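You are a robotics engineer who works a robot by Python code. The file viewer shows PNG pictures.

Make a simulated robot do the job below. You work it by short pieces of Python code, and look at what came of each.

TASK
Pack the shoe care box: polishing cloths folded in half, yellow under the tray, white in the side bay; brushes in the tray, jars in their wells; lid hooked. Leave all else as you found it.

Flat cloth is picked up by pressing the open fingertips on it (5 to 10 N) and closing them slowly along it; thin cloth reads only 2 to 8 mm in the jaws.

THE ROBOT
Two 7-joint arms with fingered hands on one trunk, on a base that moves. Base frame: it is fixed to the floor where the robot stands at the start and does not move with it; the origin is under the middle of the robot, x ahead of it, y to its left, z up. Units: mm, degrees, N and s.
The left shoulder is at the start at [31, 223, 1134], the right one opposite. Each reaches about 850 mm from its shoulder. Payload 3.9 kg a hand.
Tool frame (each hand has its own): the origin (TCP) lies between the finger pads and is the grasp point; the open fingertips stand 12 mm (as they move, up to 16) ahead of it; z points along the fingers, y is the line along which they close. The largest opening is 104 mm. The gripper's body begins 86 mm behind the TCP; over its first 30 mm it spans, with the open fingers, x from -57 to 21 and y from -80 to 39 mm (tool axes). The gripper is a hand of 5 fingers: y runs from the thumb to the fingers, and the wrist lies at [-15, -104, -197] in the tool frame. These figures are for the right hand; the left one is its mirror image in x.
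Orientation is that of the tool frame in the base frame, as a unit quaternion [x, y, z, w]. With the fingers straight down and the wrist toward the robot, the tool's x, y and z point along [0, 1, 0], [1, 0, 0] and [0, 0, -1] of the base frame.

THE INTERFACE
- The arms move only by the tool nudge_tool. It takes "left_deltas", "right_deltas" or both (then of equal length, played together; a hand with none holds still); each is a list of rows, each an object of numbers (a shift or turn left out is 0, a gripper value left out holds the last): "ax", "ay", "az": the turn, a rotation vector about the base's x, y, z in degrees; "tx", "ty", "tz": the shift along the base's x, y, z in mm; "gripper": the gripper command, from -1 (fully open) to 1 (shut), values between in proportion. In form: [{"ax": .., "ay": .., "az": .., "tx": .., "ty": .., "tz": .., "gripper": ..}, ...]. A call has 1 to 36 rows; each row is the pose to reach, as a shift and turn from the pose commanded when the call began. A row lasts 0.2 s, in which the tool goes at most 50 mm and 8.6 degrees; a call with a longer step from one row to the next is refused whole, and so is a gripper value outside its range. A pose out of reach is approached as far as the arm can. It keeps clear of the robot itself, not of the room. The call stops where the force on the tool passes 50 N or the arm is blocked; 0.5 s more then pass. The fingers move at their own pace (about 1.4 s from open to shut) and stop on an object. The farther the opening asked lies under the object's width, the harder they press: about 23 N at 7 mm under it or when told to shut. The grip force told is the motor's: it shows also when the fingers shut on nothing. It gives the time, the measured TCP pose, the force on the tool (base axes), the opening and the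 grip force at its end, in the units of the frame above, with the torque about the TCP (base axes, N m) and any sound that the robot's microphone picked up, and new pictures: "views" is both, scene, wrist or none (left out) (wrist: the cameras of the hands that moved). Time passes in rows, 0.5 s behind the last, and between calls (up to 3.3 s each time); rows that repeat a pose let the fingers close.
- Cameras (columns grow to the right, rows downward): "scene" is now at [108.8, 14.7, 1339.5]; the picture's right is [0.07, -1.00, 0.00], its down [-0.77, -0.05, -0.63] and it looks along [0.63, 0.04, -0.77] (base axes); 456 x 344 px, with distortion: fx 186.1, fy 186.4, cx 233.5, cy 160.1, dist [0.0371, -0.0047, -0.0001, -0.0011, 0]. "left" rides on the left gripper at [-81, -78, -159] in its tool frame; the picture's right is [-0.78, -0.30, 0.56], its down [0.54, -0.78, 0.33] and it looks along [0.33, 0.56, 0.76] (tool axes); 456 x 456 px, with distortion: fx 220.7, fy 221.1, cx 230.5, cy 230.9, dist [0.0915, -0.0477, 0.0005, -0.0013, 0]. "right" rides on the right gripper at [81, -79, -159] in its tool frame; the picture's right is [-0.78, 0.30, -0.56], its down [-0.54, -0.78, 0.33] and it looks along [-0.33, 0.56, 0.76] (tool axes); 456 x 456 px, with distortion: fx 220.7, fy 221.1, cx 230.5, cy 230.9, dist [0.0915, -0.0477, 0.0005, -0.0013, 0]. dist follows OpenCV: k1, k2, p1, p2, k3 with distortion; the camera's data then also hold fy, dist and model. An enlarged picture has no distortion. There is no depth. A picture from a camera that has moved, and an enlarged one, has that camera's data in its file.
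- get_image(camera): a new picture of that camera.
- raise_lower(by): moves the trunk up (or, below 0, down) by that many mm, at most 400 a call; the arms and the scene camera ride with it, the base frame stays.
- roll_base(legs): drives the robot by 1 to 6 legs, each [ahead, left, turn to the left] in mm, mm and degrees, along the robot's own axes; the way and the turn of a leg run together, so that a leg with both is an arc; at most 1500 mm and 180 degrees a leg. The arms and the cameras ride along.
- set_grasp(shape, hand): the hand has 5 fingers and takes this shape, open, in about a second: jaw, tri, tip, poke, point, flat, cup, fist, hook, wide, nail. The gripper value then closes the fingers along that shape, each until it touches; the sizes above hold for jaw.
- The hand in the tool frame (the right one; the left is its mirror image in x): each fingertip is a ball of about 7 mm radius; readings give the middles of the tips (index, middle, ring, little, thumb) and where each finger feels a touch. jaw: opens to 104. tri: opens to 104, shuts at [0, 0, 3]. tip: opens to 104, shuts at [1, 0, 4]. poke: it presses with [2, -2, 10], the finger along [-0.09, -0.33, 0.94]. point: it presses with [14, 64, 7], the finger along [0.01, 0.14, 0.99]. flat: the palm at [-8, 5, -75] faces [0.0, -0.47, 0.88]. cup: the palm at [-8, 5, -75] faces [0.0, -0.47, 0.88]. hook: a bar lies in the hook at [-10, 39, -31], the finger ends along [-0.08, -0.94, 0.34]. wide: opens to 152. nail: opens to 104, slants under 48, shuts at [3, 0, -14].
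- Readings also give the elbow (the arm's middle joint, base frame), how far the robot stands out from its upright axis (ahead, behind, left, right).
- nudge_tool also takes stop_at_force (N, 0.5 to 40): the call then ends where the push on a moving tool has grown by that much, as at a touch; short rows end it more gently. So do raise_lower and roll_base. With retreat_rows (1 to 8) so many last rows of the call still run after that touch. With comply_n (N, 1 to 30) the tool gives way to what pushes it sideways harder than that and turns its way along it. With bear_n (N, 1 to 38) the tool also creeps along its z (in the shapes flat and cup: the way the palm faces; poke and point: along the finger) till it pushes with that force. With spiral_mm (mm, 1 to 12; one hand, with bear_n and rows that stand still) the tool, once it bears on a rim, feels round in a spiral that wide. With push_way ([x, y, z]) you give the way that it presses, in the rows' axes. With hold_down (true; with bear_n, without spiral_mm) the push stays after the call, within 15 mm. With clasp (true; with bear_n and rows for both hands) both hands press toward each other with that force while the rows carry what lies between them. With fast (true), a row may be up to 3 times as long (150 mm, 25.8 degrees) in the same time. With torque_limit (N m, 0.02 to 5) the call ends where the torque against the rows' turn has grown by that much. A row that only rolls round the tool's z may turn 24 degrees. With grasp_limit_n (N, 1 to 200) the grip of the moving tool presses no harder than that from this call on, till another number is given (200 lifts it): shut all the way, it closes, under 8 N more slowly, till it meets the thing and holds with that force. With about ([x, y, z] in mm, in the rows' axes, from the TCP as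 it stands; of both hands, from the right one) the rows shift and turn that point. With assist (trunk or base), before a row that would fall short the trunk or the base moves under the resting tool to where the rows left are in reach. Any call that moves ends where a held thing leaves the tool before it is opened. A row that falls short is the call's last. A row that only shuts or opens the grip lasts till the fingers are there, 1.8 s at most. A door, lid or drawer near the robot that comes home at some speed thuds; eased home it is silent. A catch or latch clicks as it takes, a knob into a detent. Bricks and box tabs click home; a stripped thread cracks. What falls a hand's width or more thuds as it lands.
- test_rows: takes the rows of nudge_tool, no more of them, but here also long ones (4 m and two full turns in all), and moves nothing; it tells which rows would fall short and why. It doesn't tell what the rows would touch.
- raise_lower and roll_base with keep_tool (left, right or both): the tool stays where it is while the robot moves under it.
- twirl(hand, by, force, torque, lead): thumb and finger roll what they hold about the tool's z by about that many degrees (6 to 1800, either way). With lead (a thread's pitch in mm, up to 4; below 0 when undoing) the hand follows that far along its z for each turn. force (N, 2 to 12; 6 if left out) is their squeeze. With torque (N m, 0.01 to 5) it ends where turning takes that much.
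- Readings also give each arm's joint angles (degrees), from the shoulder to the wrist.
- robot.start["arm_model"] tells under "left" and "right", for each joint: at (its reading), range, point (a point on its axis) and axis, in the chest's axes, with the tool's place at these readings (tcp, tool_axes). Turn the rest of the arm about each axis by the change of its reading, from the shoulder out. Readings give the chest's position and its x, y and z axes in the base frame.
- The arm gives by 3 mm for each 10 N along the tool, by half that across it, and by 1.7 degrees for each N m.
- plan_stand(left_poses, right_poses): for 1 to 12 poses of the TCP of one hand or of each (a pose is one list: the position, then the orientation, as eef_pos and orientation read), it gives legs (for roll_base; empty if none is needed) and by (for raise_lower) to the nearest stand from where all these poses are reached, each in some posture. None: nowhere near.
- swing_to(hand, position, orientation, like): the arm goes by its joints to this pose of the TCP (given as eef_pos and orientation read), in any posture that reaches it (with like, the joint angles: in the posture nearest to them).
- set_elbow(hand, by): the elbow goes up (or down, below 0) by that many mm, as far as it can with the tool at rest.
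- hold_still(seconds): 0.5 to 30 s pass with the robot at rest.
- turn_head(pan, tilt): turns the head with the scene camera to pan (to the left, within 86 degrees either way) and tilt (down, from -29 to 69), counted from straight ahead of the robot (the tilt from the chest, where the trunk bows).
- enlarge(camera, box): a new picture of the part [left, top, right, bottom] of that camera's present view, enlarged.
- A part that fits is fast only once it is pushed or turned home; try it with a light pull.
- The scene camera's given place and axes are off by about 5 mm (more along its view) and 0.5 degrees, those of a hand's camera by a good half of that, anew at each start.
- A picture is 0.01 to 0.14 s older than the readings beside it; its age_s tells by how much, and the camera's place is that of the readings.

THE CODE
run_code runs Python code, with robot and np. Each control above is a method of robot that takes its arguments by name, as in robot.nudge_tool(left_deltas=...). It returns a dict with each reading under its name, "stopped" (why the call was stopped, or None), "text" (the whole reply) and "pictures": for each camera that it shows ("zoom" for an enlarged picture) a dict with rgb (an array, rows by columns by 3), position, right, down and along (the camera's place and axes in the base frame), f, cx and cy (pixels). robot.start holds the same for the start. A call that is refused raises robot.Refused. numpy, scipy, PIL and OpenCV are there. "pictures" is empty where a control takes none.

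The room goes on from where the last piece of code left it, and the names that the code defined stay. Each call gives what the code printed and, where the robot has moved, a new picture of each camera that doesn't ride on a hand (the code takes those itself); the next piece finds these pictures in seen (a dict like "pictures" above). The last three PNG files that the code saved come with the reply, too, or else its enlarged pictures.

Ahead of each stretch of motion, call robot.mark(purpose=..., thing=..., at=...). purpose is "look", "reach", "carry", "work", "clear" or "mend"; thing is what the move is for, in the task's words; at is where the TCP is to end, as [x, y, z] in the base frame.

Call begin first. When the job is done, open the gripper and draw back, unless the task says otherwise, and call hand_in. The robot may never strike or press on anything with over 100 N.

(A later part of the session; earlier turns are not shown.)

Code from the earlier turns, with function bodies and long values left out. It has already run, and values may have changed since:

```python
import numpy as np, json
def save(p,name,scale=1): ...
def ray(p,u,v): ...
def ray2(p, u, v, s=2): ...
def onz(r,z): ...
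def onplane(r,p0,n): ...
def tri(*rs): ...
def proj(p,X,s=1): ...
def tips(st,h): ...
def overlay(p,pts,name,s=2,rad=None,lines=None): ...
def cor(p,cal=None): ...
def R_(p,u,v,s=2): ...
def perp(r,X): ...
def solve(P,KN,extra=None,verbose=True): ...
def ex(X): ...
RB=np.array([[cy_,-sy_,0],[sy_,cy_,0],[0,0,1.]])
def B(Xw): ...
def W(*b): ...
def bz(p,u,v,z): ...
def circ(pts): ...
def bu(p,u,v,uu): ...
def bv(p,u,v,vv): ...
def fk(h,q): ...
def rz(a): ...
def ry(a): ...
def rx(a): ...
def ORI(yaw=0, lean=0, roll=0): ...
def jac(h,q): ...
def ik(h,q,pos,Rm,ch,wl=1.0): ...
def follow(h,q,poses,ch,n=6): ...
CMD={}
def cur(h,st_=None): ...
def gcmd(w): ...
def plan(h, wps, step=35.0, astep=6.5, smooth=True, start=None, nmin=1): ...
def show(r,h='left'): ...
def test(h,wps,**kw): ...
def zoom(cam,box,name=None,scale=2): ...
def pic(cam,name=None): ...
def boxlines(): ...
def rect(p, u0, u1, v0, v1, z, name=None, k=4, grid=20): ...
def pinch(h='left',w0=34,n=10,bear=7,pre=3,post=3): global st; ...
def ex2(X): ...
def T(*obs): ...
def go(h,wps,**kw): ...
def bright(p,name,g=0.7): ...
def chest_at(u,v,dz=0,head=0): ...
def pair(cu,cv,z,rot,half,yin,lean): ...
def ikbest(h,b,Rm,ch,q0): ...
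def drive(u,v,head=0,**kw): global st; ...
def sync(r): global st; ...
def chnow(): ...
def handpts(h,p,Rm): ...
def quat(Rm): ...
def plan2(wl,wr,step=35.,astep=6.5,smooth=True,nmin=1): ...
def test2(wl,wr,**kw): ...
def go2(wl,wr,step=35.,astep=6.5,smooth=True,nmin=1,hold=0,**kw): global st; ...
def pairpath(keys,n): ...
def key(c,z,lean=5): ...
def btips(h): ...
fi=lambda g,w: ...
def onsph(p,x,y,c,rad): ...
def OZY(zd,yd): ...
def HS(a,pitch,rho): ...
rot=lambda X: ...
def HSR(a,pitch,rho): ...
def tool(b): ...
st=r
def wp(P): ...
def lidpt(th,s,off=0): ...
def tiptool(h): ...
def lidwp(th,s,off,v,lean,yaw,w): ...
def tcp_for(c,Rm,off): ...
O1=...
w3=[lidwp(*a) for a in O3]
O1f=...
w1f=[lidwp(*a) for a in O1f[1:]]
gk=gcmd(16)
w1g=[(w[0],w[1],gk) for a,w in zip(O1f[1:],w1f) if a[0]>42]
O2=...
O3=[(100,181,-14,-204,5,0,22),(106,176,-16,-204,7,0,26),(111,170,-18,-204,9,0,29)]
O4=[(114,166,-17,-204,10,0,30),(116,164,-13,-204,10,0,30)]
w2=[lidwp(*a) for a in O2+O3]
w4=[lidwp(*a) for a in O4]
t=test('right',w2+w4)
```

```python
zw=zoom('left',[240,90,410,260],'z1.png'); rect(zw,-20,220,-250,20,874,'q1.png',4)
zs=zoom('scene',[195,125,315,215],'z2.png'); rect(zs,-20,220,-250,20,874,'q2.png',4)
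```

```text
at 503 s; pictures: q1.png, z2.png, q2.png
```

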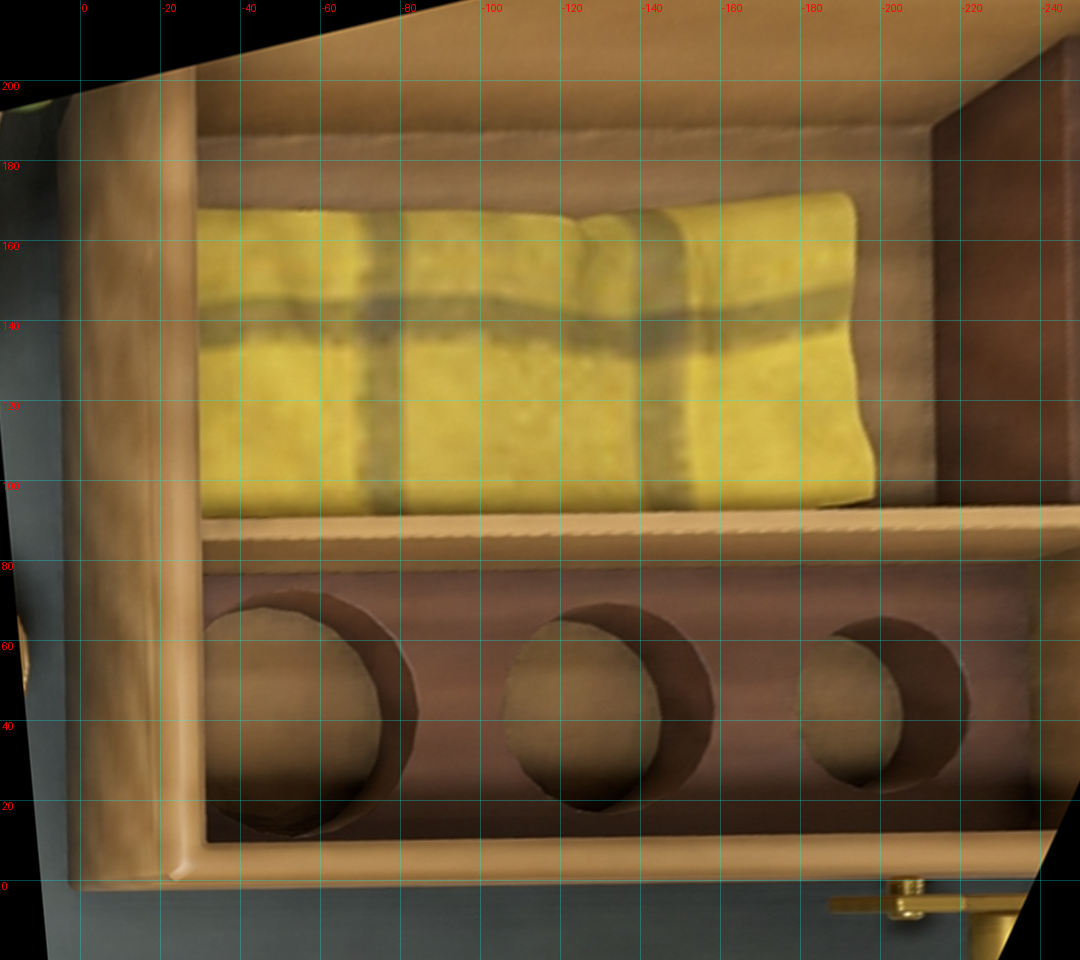

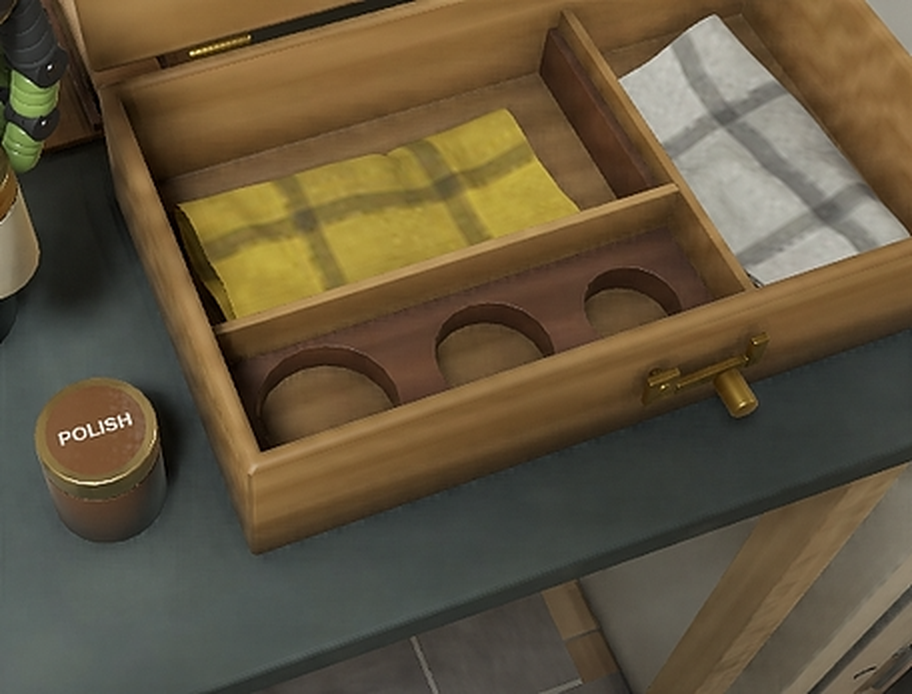

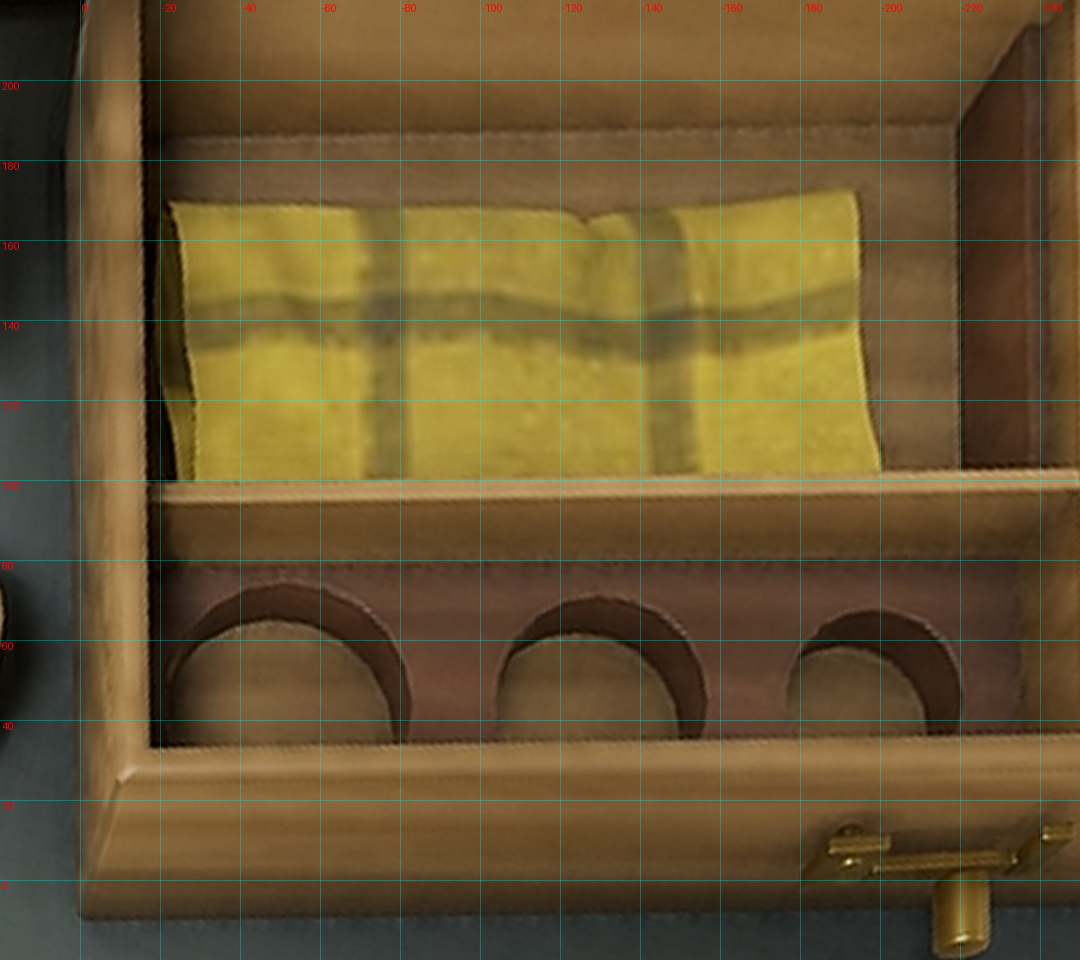

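```python
RW3=ORI(-60,0); W3=np.array([44,-198.])
P3=tcp_for((W3[0],W3[1],939.5),RW3,(2.5,-0.5,0)); print(P3)
pR=B(CMD['right'][0]); RRl=CMD['right'][1]; gR=CMD['right'][2]
wl=[((72,-70,1010),ORI(-58,0),1.0),((P3[0]+2,P3[1]+8,992),RW3,1.0),((P3[0],P3[1],965),RW3,1.0),(P3,RW3,1.0)]
wr=[(tuple(pR+np.array([5.,0,3.])*f),RRl,gR) for f in (0.6,1,1,1)]
if test2(wl,wr,step=24):
    robot.mark(purpose='carry',thing='pale polish jar into its well',at=[float(x) for x in W(P3[0],P3[1],913)])
    r=go2(wl,wr,step=24,hold=2)
za=zoom('left',[170,200,350,380],'z1.png'); zs=zoom('scene',[235,140,305,195],'z2.png')
```

```text
(np.float64(42.0849364905389), np.float64(-199.6830127018922), np.float64(939.5))
14 rows: ['every row is in reach']
left B [  43.6 -197.2  941. ] z [-0.  0. -1.] y [ 0.5  -0.87 -0.  ] F [-0.3  0.2  0.1] w 31.2 gf 14.1 elbow [  96.  176. 1232.] q [  95    3 -109   97   56  -53   70] stop: None
    left_mean force: [0.09, -0.43, -0.77]
    left_touch: [[-5.2, 18.5, 3.6], [10.1, 18.7, 4.2], -, -, [0.7, -19.1, 3.2]]
    right_mean force: [0.09, -0.26, 0.09]
    left joints allow a turn about the tool's z of: [120.0, -90.0]
    right joints allow a turn about the tool's z of: [100.0, -70.0]
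    stops so far: 1
right B [ 290.9 -204.9 1095. ] z [ 0.18  0.   -0.98] y [ 0.98 -0.    0.18] F [-0.3 -0.2 -0.7] w 30.4 gf 0.1 elbow [-124. -318. 1338.] q [ 116   19 -124   74   90  -34   43]
at 507 s; pictures: scene, z1.png, z2.png
```

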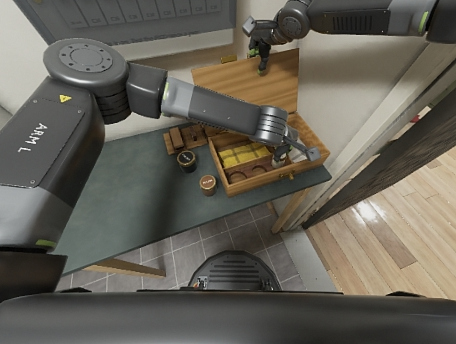

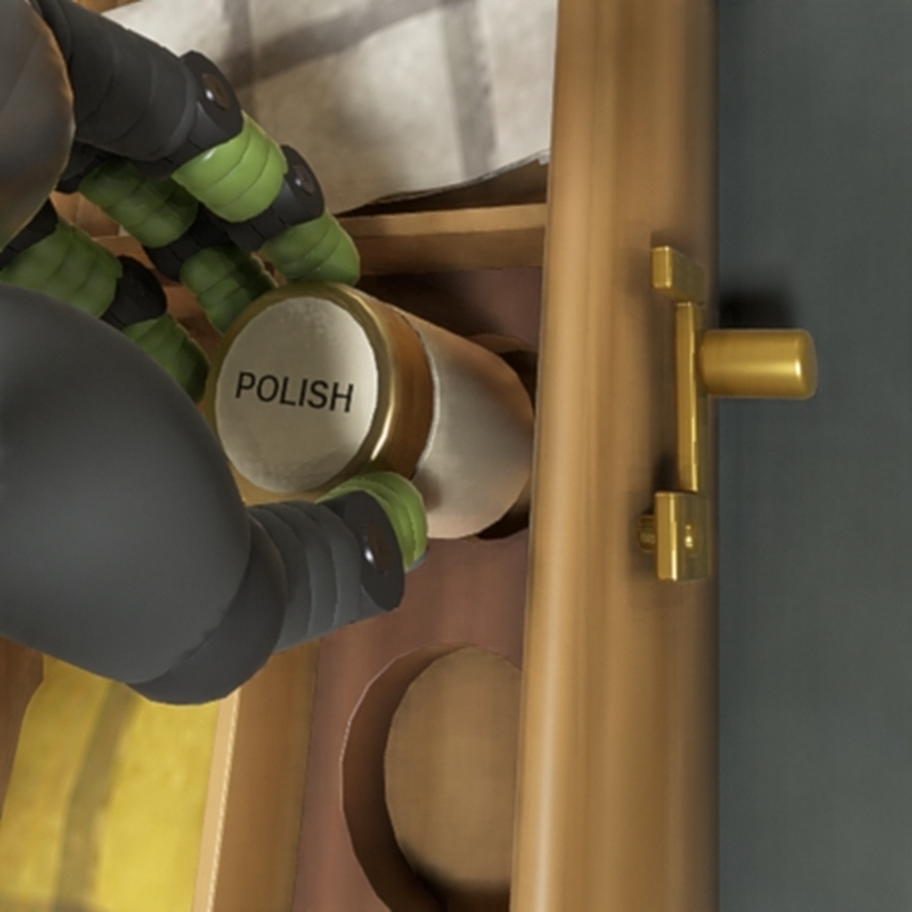

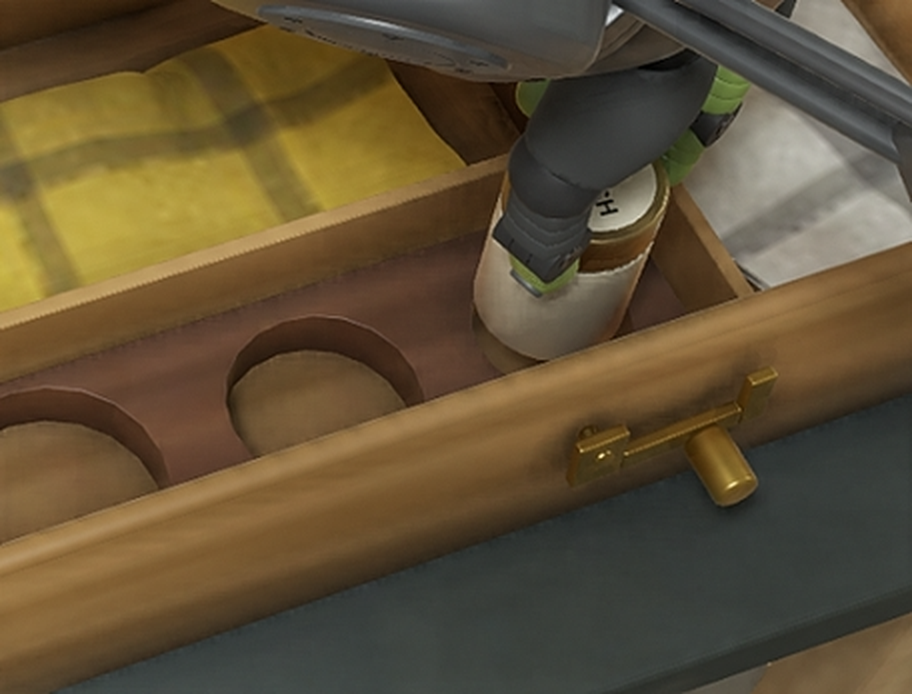

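```python
zb=B(cur('left',st)[0])[2]-55.6
print('jar bottom z',zb)
print('jar base (hand)',circ([bz(za,x,y,zb) for x,y in [(440,538),(472,533),(500,515),(522,485),(532,450),(530,410),(515,372)]]))
print('jar base (scene)',circ([bz(zs,x,y,zb) for x,y in [(474,295),(484,325),(505,345),(535,358),(570,356),(600,343),(622,320)]]))
print('jar top',circ([bz(za,x,y,zb+60) for x,y in [(217,400),(235,335),(280,298),(320,295),(360,320),(378,380),(365,445),(320,487),(270,488),(230,455)]]))
print('well3 (hand)',[bz(za,x,y,877) for x,y in [(472,338),(500,334),(536,349),(470,537),(500,539),(527,527)]])
print('well2 (hand)',circ([bz(za,x,y,877) for x,y in [(343,790),(352,720),(385,672),(430,648),(470,645),(515,663),(350,850),(385,905)]]))
print('well2 (scene)',circ([bz(zs,x,y,877) for x,y in [(227,400),(232,365),(262,330),(310,315),(365,328),(405,362),(424,398),(245,455)]]))
print('well3 (scene)',[bz(zs,x,y,877) for x,y in [(473,320),(478,348),(500,372),(634,328)]])
print(B(cur('left',st)[0]))
```

```text
jar bottom z 885.4
jar base (hand) (array([  48.07, -196.98]), np.float64(40.785195421068295), np.float64(0.2115796964703165))
jar base (scene) (array([  48.22, -196.06]), np.float64(39.983899539415006), np.float64(0.688293828805552))
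jar top (array([  43.82, -195.62]), np.float64(32.67383016379482), np.float64(0.4888401657752013))
well3 (hand) [array([  47.29, -219.33,  877.  ]), array([  40.68, -220.26,  877.  ]), array([  32.14, -217.1 ,  877.  ]), array([  43.91, -177.91,  877.  ]), array([  37.21, -178.21,  877.  ]), array([  31.55, -181.09,  877.  ])]
well2 (hand) (array([  42.06, -131.07]), np.float64(52.71732265716831), np.float64(0.633954151873759))
well2 (scene) (array([  42.45, -128.84]), np.float64(53.209530672532594), np.float64(0.9310625808872892))
well3 (scene) [array([  52.32, -177.68,  877.  ]), array([  43.75, -174.98,  877.  ]), array([  34.93, -177.17,  877.  ]), array([  35.36, -217.77,  877.  ])]
[  43.63 -197.24  941.  ]
at 507 s; pictures: none, as the robot has not moved
```

```python
def ring(c,d,z,n=40): return [W(c[0]+d/2*np.cos(t),c[1]+d/2*np.sin(t),z) for t in np.linspace(0,2*np.pi,n+1)]
L=[ring((44.5,-195.8),39.5,945.4),ring((44.5,-195.8),39.5,885.4),ring((42.5,-198.5),43.5,877)]
overlay(za,[],'o1.png',lines=L); overlay(zs,[],'o2.png',lines=L)
```

```text
at 507 s; pictures: o1.png, o2.png
```

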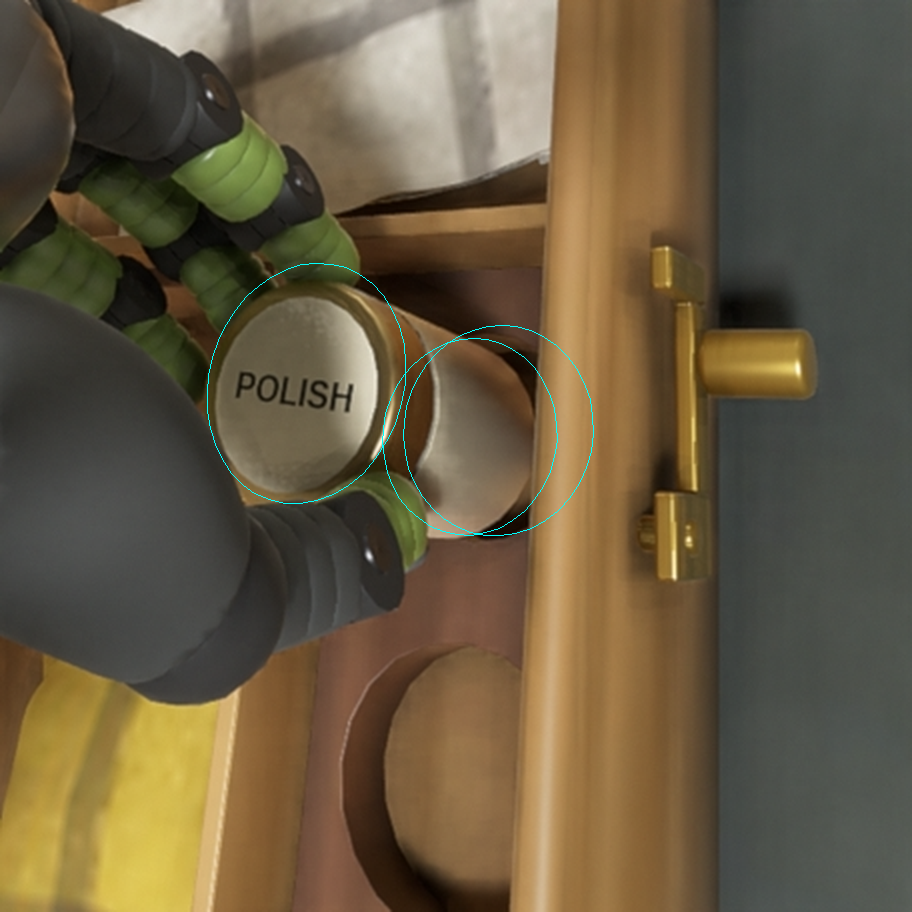

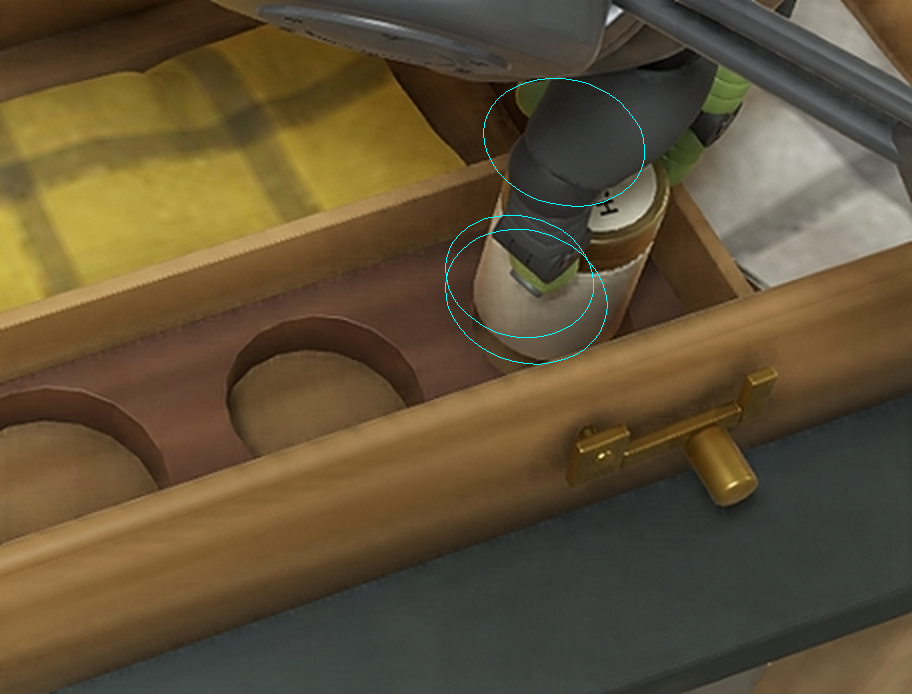

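```python
overlay(cor(za),[],'o1.png',lines=L); overlay(cor(zs),[],'o2.png',lines=L)
```

```text
at 507 s; pictures: o1.png, o2.png
```

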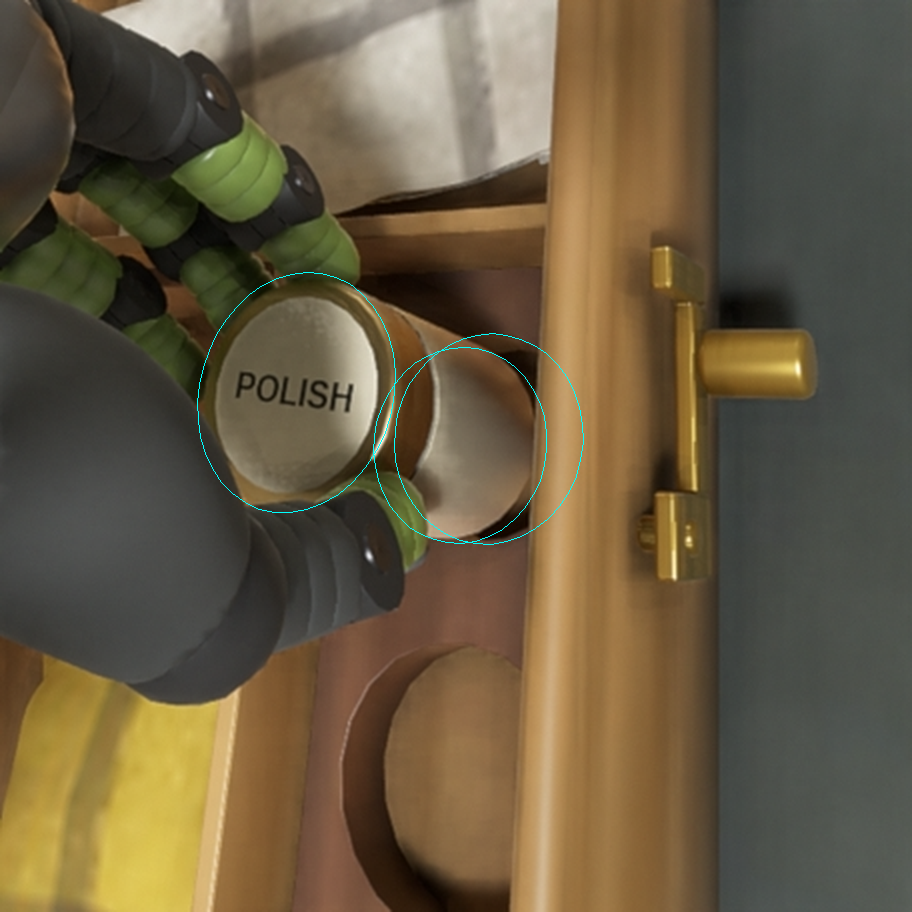

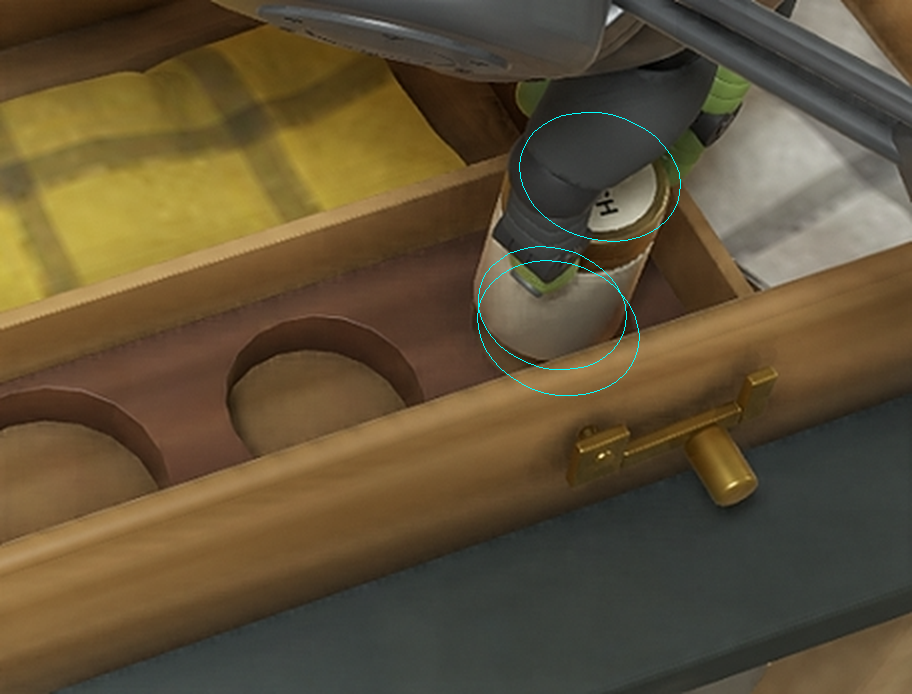

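```python
Rc=RB@ry(3.2)@rx(0.8)@RB.T@RW3
p=B(cur('left',st)[0]); pt=(p[0]-1.5,p[1]-2.5)
r=go('left',[((pt[0],pt[1],937),Rc,1.0)],step=2.5,astep=2,hold=1)
r=go('left',[((pt[0],pt[1],908),Rc,1.0)],step=4,stop_at_force=3); print(btips('left'))
za=zoom('left',[170,200,350,380],'z1.png'); zs=zoom('scene',[235,140,305,195],'z2.png')
```

```text
left B [  40.4 -201.7  936.2] z [-0.06  0.01 -1.  ] y [ 0.5  -0.87 -0.04] F [ 1.  -0.3 -0.3] w 31.2 gf 14.2 elbow [  95.  175. 1227.] q [  94    3 -108   94   60  -51   67] stop: None
    left_touch: [[-4.4, 18.1, 3.8], [9.7, 19.0, 3.5], -, -, [-0.6, -19.1, 2.7]]
    left joints allow a turn about the tool's z of: [110.0, -90.0]
    stops so far: 1
left B [  41.8 -199.   913.3] z [-0.06  0.01 -1.  ] y [ 0.5  -0.87 -0.03] F [-0.2 -0.8  1.2] w 32.4 gf 14.7 elbow [  93.  174. 1213.] q [  92    3 -109   94   57  -50   68] stop: stopped in row 8 (left hand): the force on the tool changed by as much as was asked; the commanded pose now lies on the row's line, as far along as the tool got
    left_touch: [[-5.1, 17.1, 3.5], [10.2, 19.0, 4.4], -, -, [-0.8, -20.3, 3.4]]
    left joints allow a turn about the tool's z of: [110.0, -90.0]
    stops so far: 1
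    stopped in row 8 (left hand): the force on the tool changed by as much as was asked; the commanded pose now lies on the row's line, as far along as the tool got
[[  46. -221.  909.]
 [  63. -213.  909.]
 [  73. -200.  911.]
 [  89. -194.  922.]
 [  28. -178.  911.]]
at 511 s; pictures: scene, z1.png, z2.png
```

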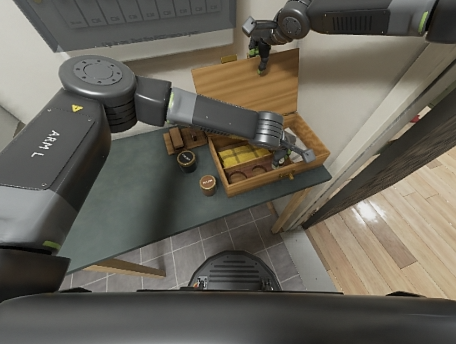

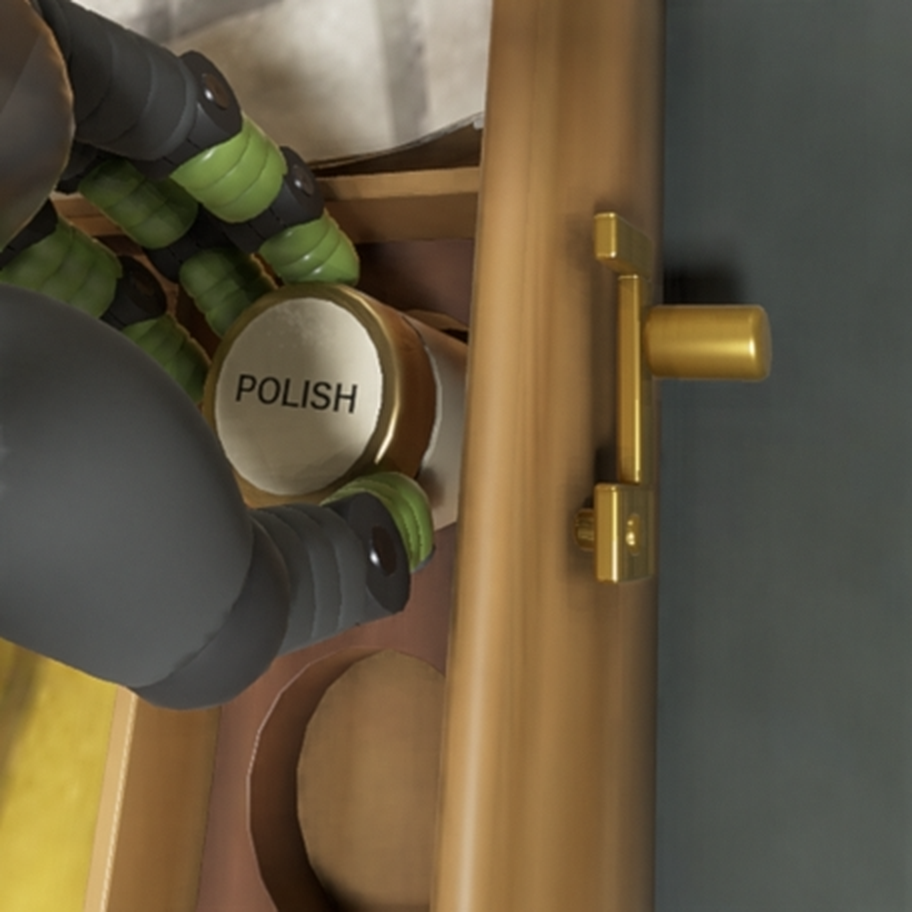

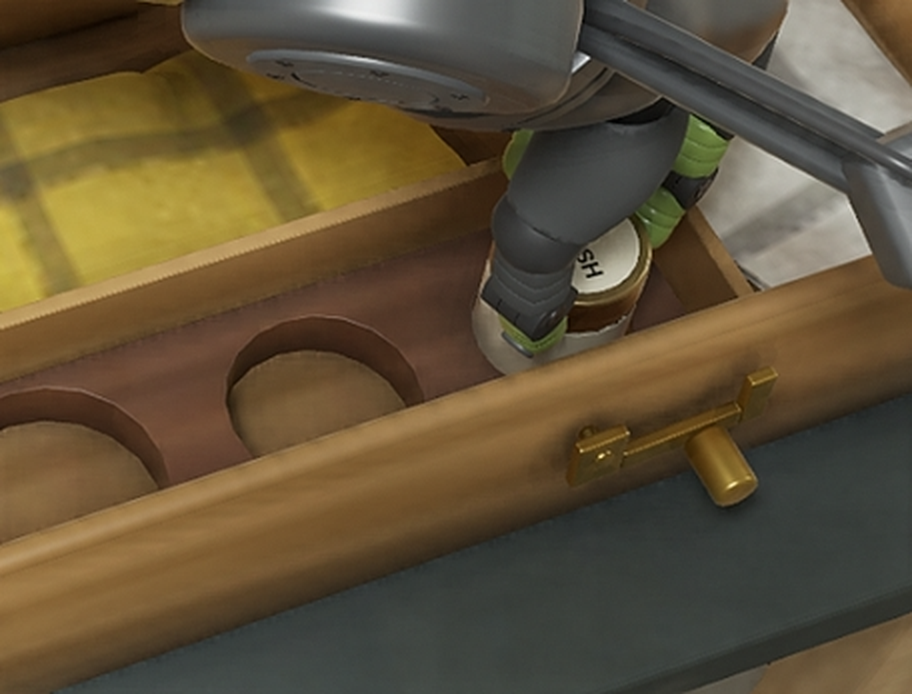

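```python
robot.mark(purpose='clear',thing='pale polish jar in its well',at=[float(x) for x in W(42,-199,950)])
p=B(cur('left',st)[0])
r=go('left',[((p[0],p[1]+1,p[2]+0.5),Rc,gcmd(50))],nmin=1,hold=2)
RBr=ORI(-25,1.5); GBr=tcp_for((46.5,45.5,902),RBr,(2.5,0,3.3))
w=[((p[0],p[1]+1,935),Rc,gcmd(50)),((43,-170,962),ORI(-55,1),gcmd(56)),((44,-20,968),ORI(-33,1.5),gcmd(66)),((GBr[0],GBr[1]-3,955),RBr,gcmd(66)),((GBr[0],GBr[1],932),RBr,gcmd(66))]
t=test('left',w+[(GBr,RBr,gcmd(66))])
follow('left',st['left_joint angles'],[('a',x[0],x[1]) for x in w]+[('g',GBr,RBr),('black',(158,88,906),ORI(-55,1.5)),('black-40',(158,88,906),ORI(-30,1.5)),('tray',(288,42,882),ORI(-87,1))],chnow());
```

```text
left B [  42.7 -198.1  913.8] z [-0.05  0.02 -1.  ] y [ 0.49 -0.87 -0.04] F [ 1.1 -0.2  0. ] w 48.0 gf 0.1 elbow [  92.  172. 1216.] q [  92    3 -109   93   58  -50   67] stop: None
    left_mean force: [-0.17, -0.47, -0.07]
    right_mean force: [-0.09, -0.24, 0.06]
    left joints allow a turn about the tool's z of: [110.0, -90.0]
    stops so far: 1
10 rows: ['every row is in reach', 'left fingertips at the last pose, as now bent (base frame): [[494.0, 315.0, 901.0], [500.0, 331.0, 901.0], [504.0, 347.0, 905.0], [512.0, 361.0, 917.0], [434.0, 341.0, 901.0]]']
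a          err   0.0 q [  94    4 -107   96   59  -52   68] elbow [  92.  168. 1229.] wrist [   5. -107. 1137.]
a          err   0.0 q [  98    7 -107  106   53  -60   78] elbow [  98.  189. 1247.] wrist [ -15.  -78. 1159.]
a          err   0.0 q [  99   25 -109  132   46  -79  103] elbow [ 109.  289. 1254.] wrist [ -46.   44. 1164.]
a          err   0.0 q [  98   33 -113  139   42  -84  110] elbow [ 106.  333. 1243.] wrist [ -52.   92. 1151.]
a          err   0.0 q [  95   33 -115  139   37  -84  111] elbow [ 107.  332. 1227.] wrist [ -52.   95. 1128.]
g          err   0.0 q [  91   32 -118  136   32  -83  112] elbow [ 108.  328. 1209.] wrist [ -52.   95. 1101.]
black      err   0.0 q [ 108   50 -135  120   41  -30   64] elbow [  69.  433. 1267.] wrist [  99.  181. 1102.]
black-40   err   0.0 q [ 100   47 -125  124   35  -56   91] elbow [  81.  415. 1244.] wrist [  65.  148. 1102.]
tray       err   0.0 q [  83   39 -102   71  121  -43  -52] elbow [  98.  366. 1175.] wrist [ 287.  151. 1079.]
at 512 s; pictures: scene
```

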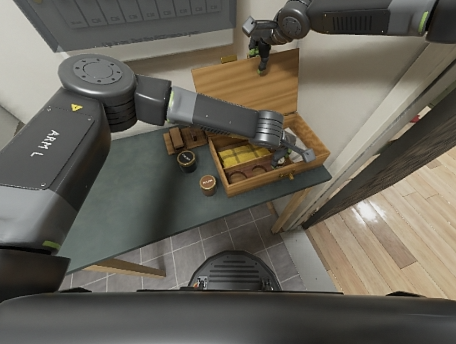

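```python
robot.mark(purpose='reach',thing='brown polish jar',at=[float(x) for x in W(GBr)])
r=go('left',w,step=26,hold=2); print(btips('left'))
za=zoom('left',[170,200,350,380],'z1.png'); rect(za,-10,110,-20,100,910.5,'q1.png',6); zs=zoom('scene',[195,125,315,215],'z2.png')
```

```text
left B [ 45.7  42.4 931.7] z [ 0.02 -0.02 -1.  ] y [ 0.91 -0.42  0.03] F [0.8 0.2 0. ] w 64.9 gf 0.1 elbow [ 112.  343. 1224.] q [  96   33 -115  139   37  -84  111] stop: None
    left_mean force: [-0.04, -0.46, -0.4]
    right_mean force: [0.32, 0.14, -0.44]
    left joints allow a turn about the tool's z of: [70.0, -70.0]
    stops so far: 1
[[ 80.  21. 929.]
 [ 85.  36. 929.]
 [ 94.  51. 934.]
 [100.  64. 945.]
 [  9.  59. 928.]]
at 515 s; pictures: scene, z1.png, q1.png, z2.png
```

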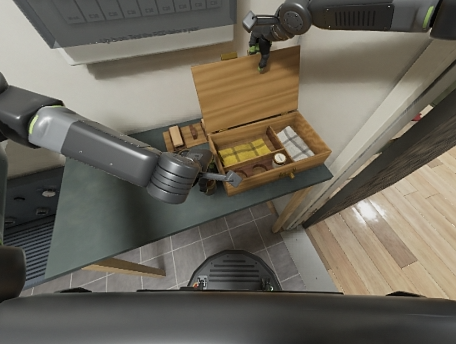

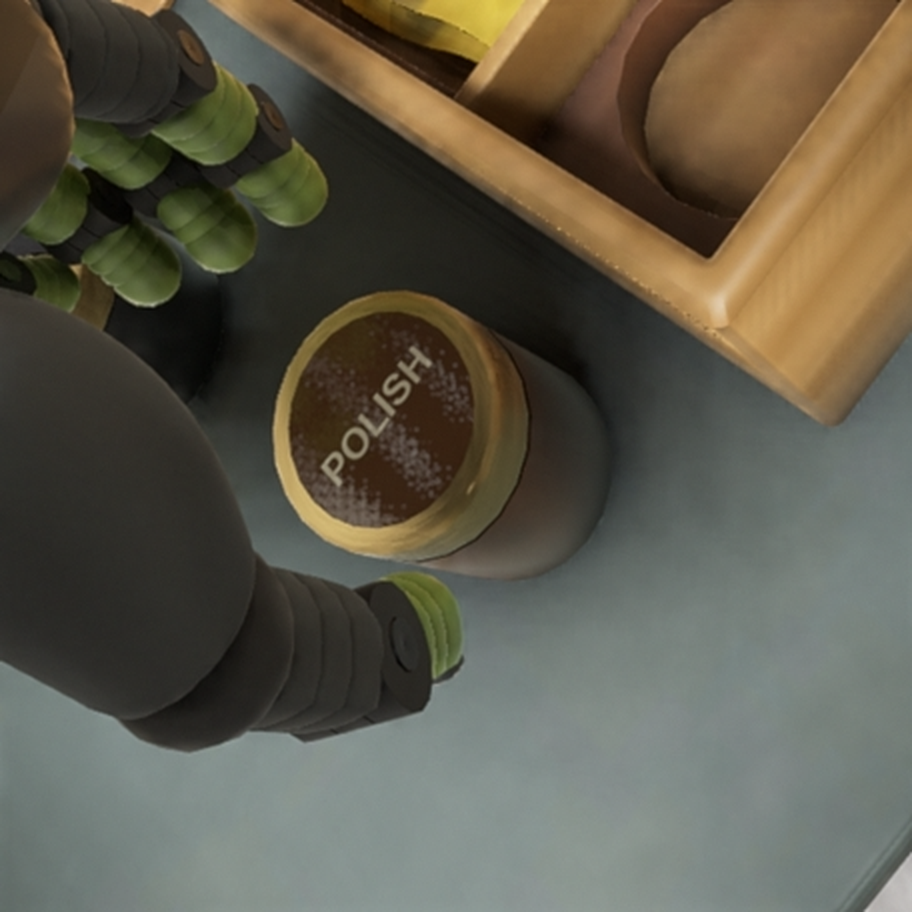

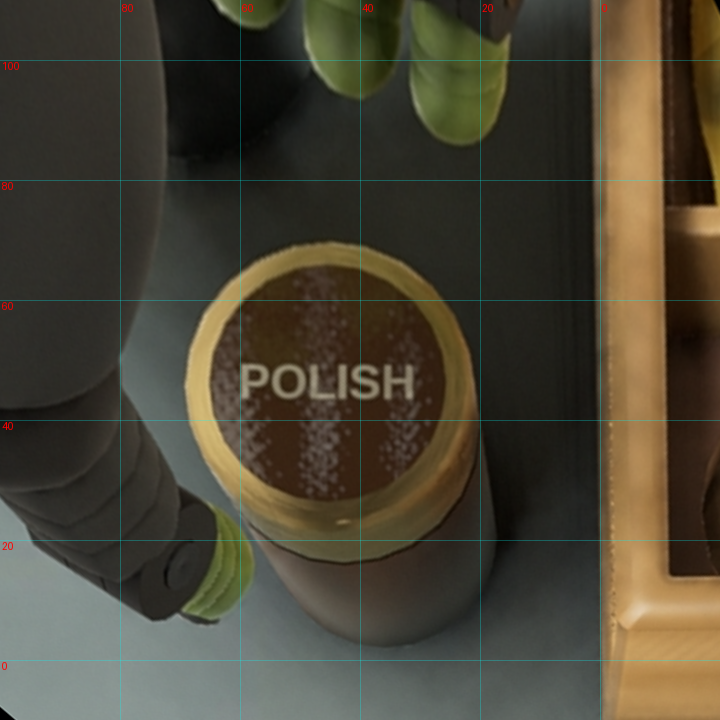

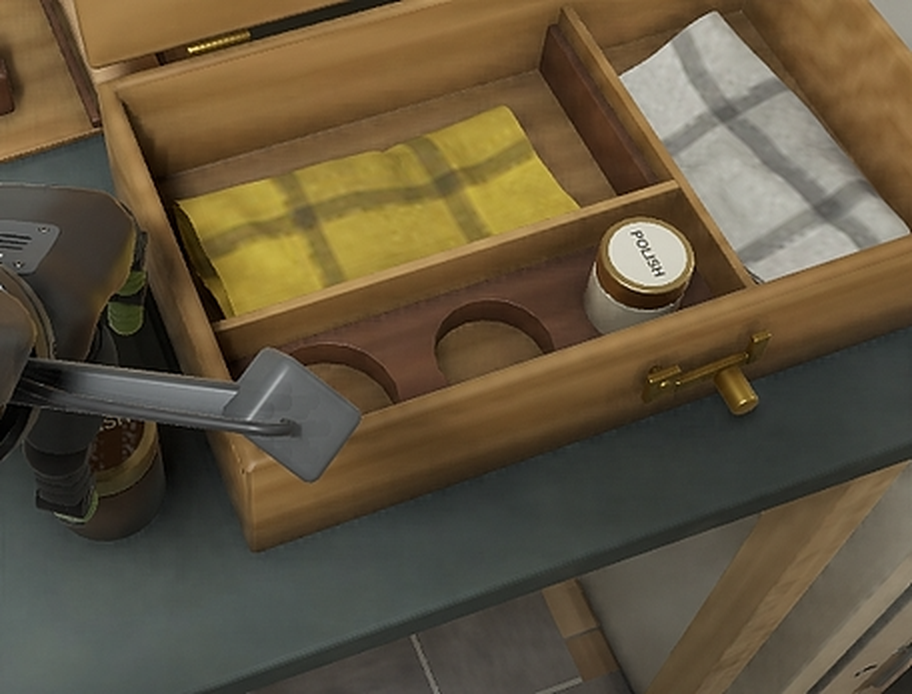

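```python
GBr=tcp_for((46.3,45.5,902),RBr,(2.5,-0.5,3.3))
r=go('left',[(GBr,RBr,gcmd(66))],step=9,hold=2)
assert np.linalg.norm(r['left_contact_force'])<2.5
r=go('left',[(GBr,RBr,1.0)],nmin=1,hold=3,grasp_limit_n=14); print(btips('left'))
zg=B(cur('left',st)[0])[2]; za0=zoom('left',[170,200,350,380],'z3.png')
RW2=ORI(-60,1.5); P2=tcp_for((42.3,-130,zg+34),RW2,(2.5,-0.5,0))
w=[((GBr[0],GBr[1],955),ORI(-27,1.5),1.0),((44,25,997),ORI(-35,1.5),1.0),((42,-70,1000),ORI(-52,1.5),1.0),((P2[0],P2[1]+5,978),RW2,1.0),((P2[0],P2[1],960),RW2,1.0),(P2,RW2,1.0)]
t=test('left',w)
if 'every row' in t['text'] and r['left_grip_width']>35:
    robot.mark(purpose='carry',thing='brown polish jar into its well',at=[float(x) for x in W(P2[0],P2[1],zg+7.5)])
    r=go('left',w,step=22,hold=3)
za=zoom('left',[170,200,350,380],'z1.png'); zs=zoom('scene',[220,145,290,200],'z2.png')
```

```text
left B [ 44.5  43.8 905.3] z [ 0.02 -0.01 -1.  ] y [ 0.9  -0.43  0.02] F [ 0.1 -0.5 -0.5] w 64.9 gf 0.0 elbow [ 112.  336. 1204.] q [  92   33 -118  137   32  -83  111] stop: None
    left_mean force: [0.28, -0.12, -0.17]
    right_mean force: [0.33, -0.06, 0.04]
    left joints allow a turn about the tool's z of: [70.0, -70.0]
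    stops so far: 1
left B [ 46.8  43.1 905. ] z [ 0.02 -0.01 -1.  ] y [ 0.91 -0.42  0.03] F [-0.6  0.2  0.6] w 43.4 gf 14.0 elbow [ 111.  338. 1201.] q [  92   33 -118  137   32  -83  112] stop: None
    left_mean force: [0.31, -0.03, 0.15]
    left_touch: [[-4.1, 22.8, 3.9], [10.3, 22.6, 3.9], -, -, [0.2, -24.2, 3.3]]
    right_mean force: [-0.16, 0.11, 0.03]
    left joints allow a turn about the tool's z of: [70.0, -70.0]
    stops so far: 1
[[ 70.  25. 901.]
 [ 77.  41. 901.]
 [ 80.  58. 906.]
 [104.  64. 918.]
 [ 20.  55. 901.]]
9 rows: ['every row is in reach', 'left fingertips at the last pose, as now bent (base frame): [[489.0, 131.0, 935.0], [503.0, 140.0, 935.0], [513.0, 153.0, 939.0], [537.0, 147.0, 952.0], [460.0, 181.0, 935.0]]']
left B [  38.6 -133.4  937.3] z [ 0.02 -0.02 -1.  ] y [ 0.5  -0.86  0.03] F [ 0.4  0.4 -0.4] w 40.9 gf 14.0 elbow [ 108.  234. 1230.] q [  96   14 -109  112   47  -56   76] stop: None
    left_mean force: [-0.03, -0.01, -1.05]
    left_touch: [[-4.8, 22.5, 4.1], [9.5, 22.3, 4.2], -, -, [0.2, -22.9, 2.8]]
    right_mean force: [-0.19, -0.16, -0.2]
    left joints allow a turn about the tool's z of: [30.0, -120.0]
    stops so far: 1
at 521 s; pictures: scene, z3.png, z1.png, z2.png
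```

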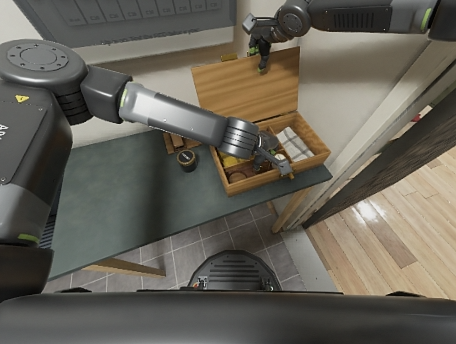

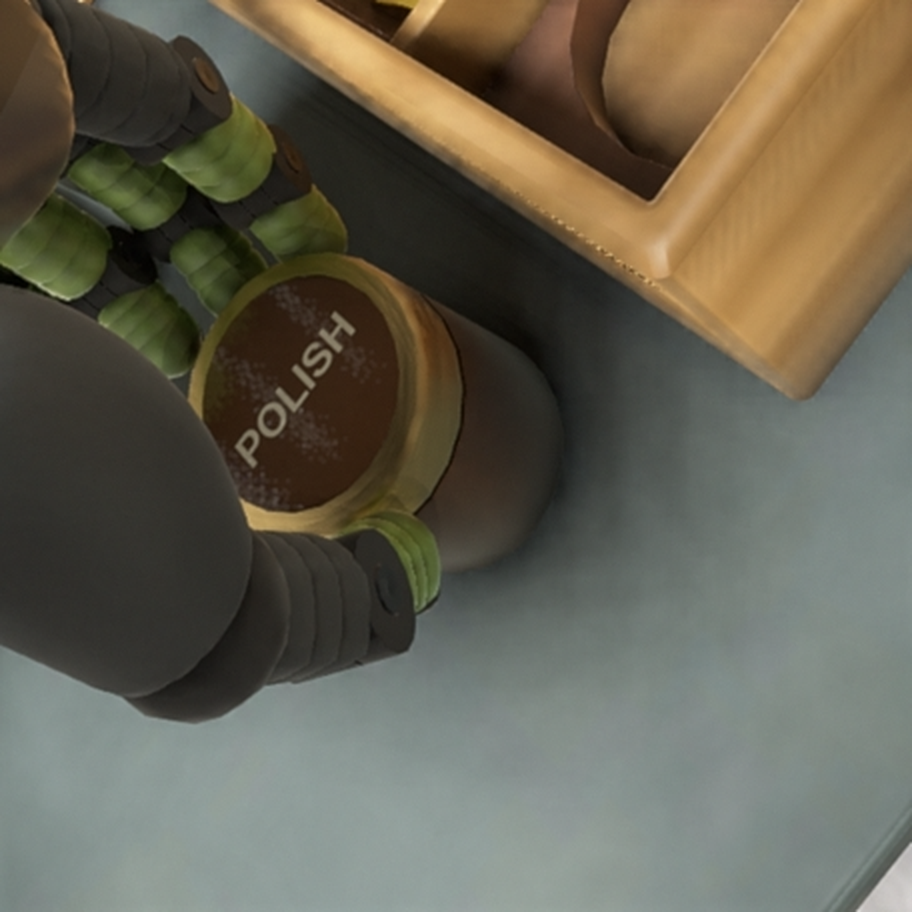

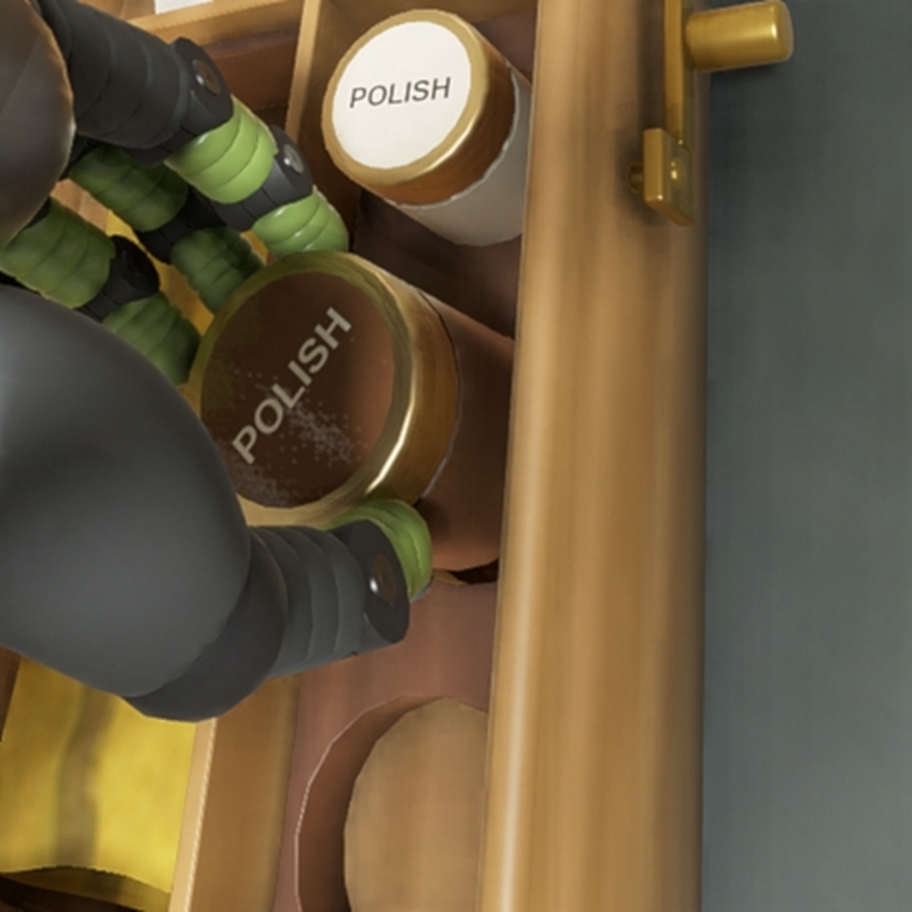

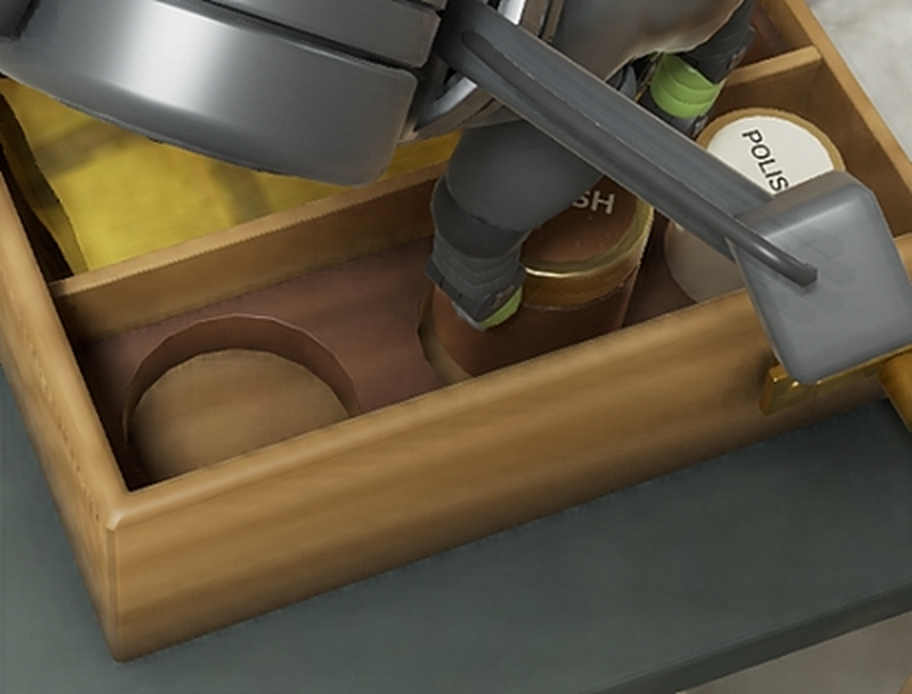

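```python
cb=circ([bz(za0,x,y,850) for x,y in [(445,571),(485,565),(525,540),(552,497),(562,445),(553,395),(525,355)]]); print('base at pick',cb)
ct=circ([bz(za0,x,y,909.5) for x,y in [(204,410),(225,330),(275,285),(320,275),(365,295),(398,360),(385,440),(340,495),(280,510),(235,485)]]); print('top at pick',ct)
off=(RB.T@RBr).T@(np.r_[cb[0],850]-np.array([46.8,43.1,905.])); print('base in tool',off)
pc,Rcur=cur('left',st); print('base now',B(pc)+RB.T@Rcur@off)
print('well1',circ([bz(za,x,y,877) for x,y in [(297,850),(312,785),(355,725),(405,700),(445,697),(485,712)]]),circ([bz(zs,x,y,877) for x,y in [(124,420),(135,370),(175,330),(235,313),(295,328),(345,372),(360,412)]]))
print('well2 left edge',bz(za,460,585,877),bz(za,492,583,877),bz(zs,417,325,877),'jar left edge',bz(za,460,571,882),bz(zs,432,320,882))
```

```text
base at pick (array([48.91, 44.3 ]), np.float64(48.8373842334607), np.float64(0.16765559606431069))
top at pick (array([46.88, 43.32]), np.float64(39.096746364007195), np.float64(0.5102920780501421))
base in tool [ 1.98 -0.03 55.02]
base now [  41.34 -133.57  882.32]
well1 (array([ 40.24, -53.43]), np.float64(63.48386456947953), np.float64(0.22650559992694852)) (array([ 42.59, -51.54]), np.float64(60.87424953913101), np.float64(0.49900771391687115))
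well2 left edge [  40.77 -106.39  877.  ] [  33.72 -107.63  877.  ] [  52.31 -104.9   877.  ] jar left edge [  38.42 -108.94  882.  ] [  49.78 -107.65  882.  ]
at 521 s; pictures: none, as the robot has not moved
```

```python
r=go('left',[((39.2,-132.6,934),RW2,1.0),((39.2,-132.6,908),RW2,1.0)],step=4,stop_at_force=3); print(btips('left'))
za=zoom('left',[170,200,350,380],'z1.png'); zs=zoom('scene',[220,145,290,200],'z2.png')
```

```text
left B [  41.1 -133.5  912.6] z [ 0.01 -0.02 -1.  ] y [ 0.5  -0.87  0.02] F [ 0.7 -0.4  0.3] w 41.3 gf 13.6 elbow [ 113.  233. 1211.] q [  93   14 -111  110   45  -54   76] stop: stopped in row 8 (left hand): the force on the tool changed by as much as was asked; the commanded pose now lies on the row's line, as far along as the tool got
    left_touch: [[-3.4, 22.8, 3.9], [10.8, 22.0, 3.7], -, -, [-0.1, -23.9, 2.9]]
    left joints allow a turn about the tool's z of: [30.0, -130.0]
    stops so far: 1
    stopped in row 8 (left hand): the force on the tool changed by as much as was asked; the commanded pose now lies on the row's line, as far along as the tool got
[[  50. -160.  910.]
 [  65. -153.  909.]
 [  75. -140.  914.]
 [  95. -144.  925.]
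 [  27. -108.  909.]]
at 523 s; pictures: scene, z1.png, z2.png
```

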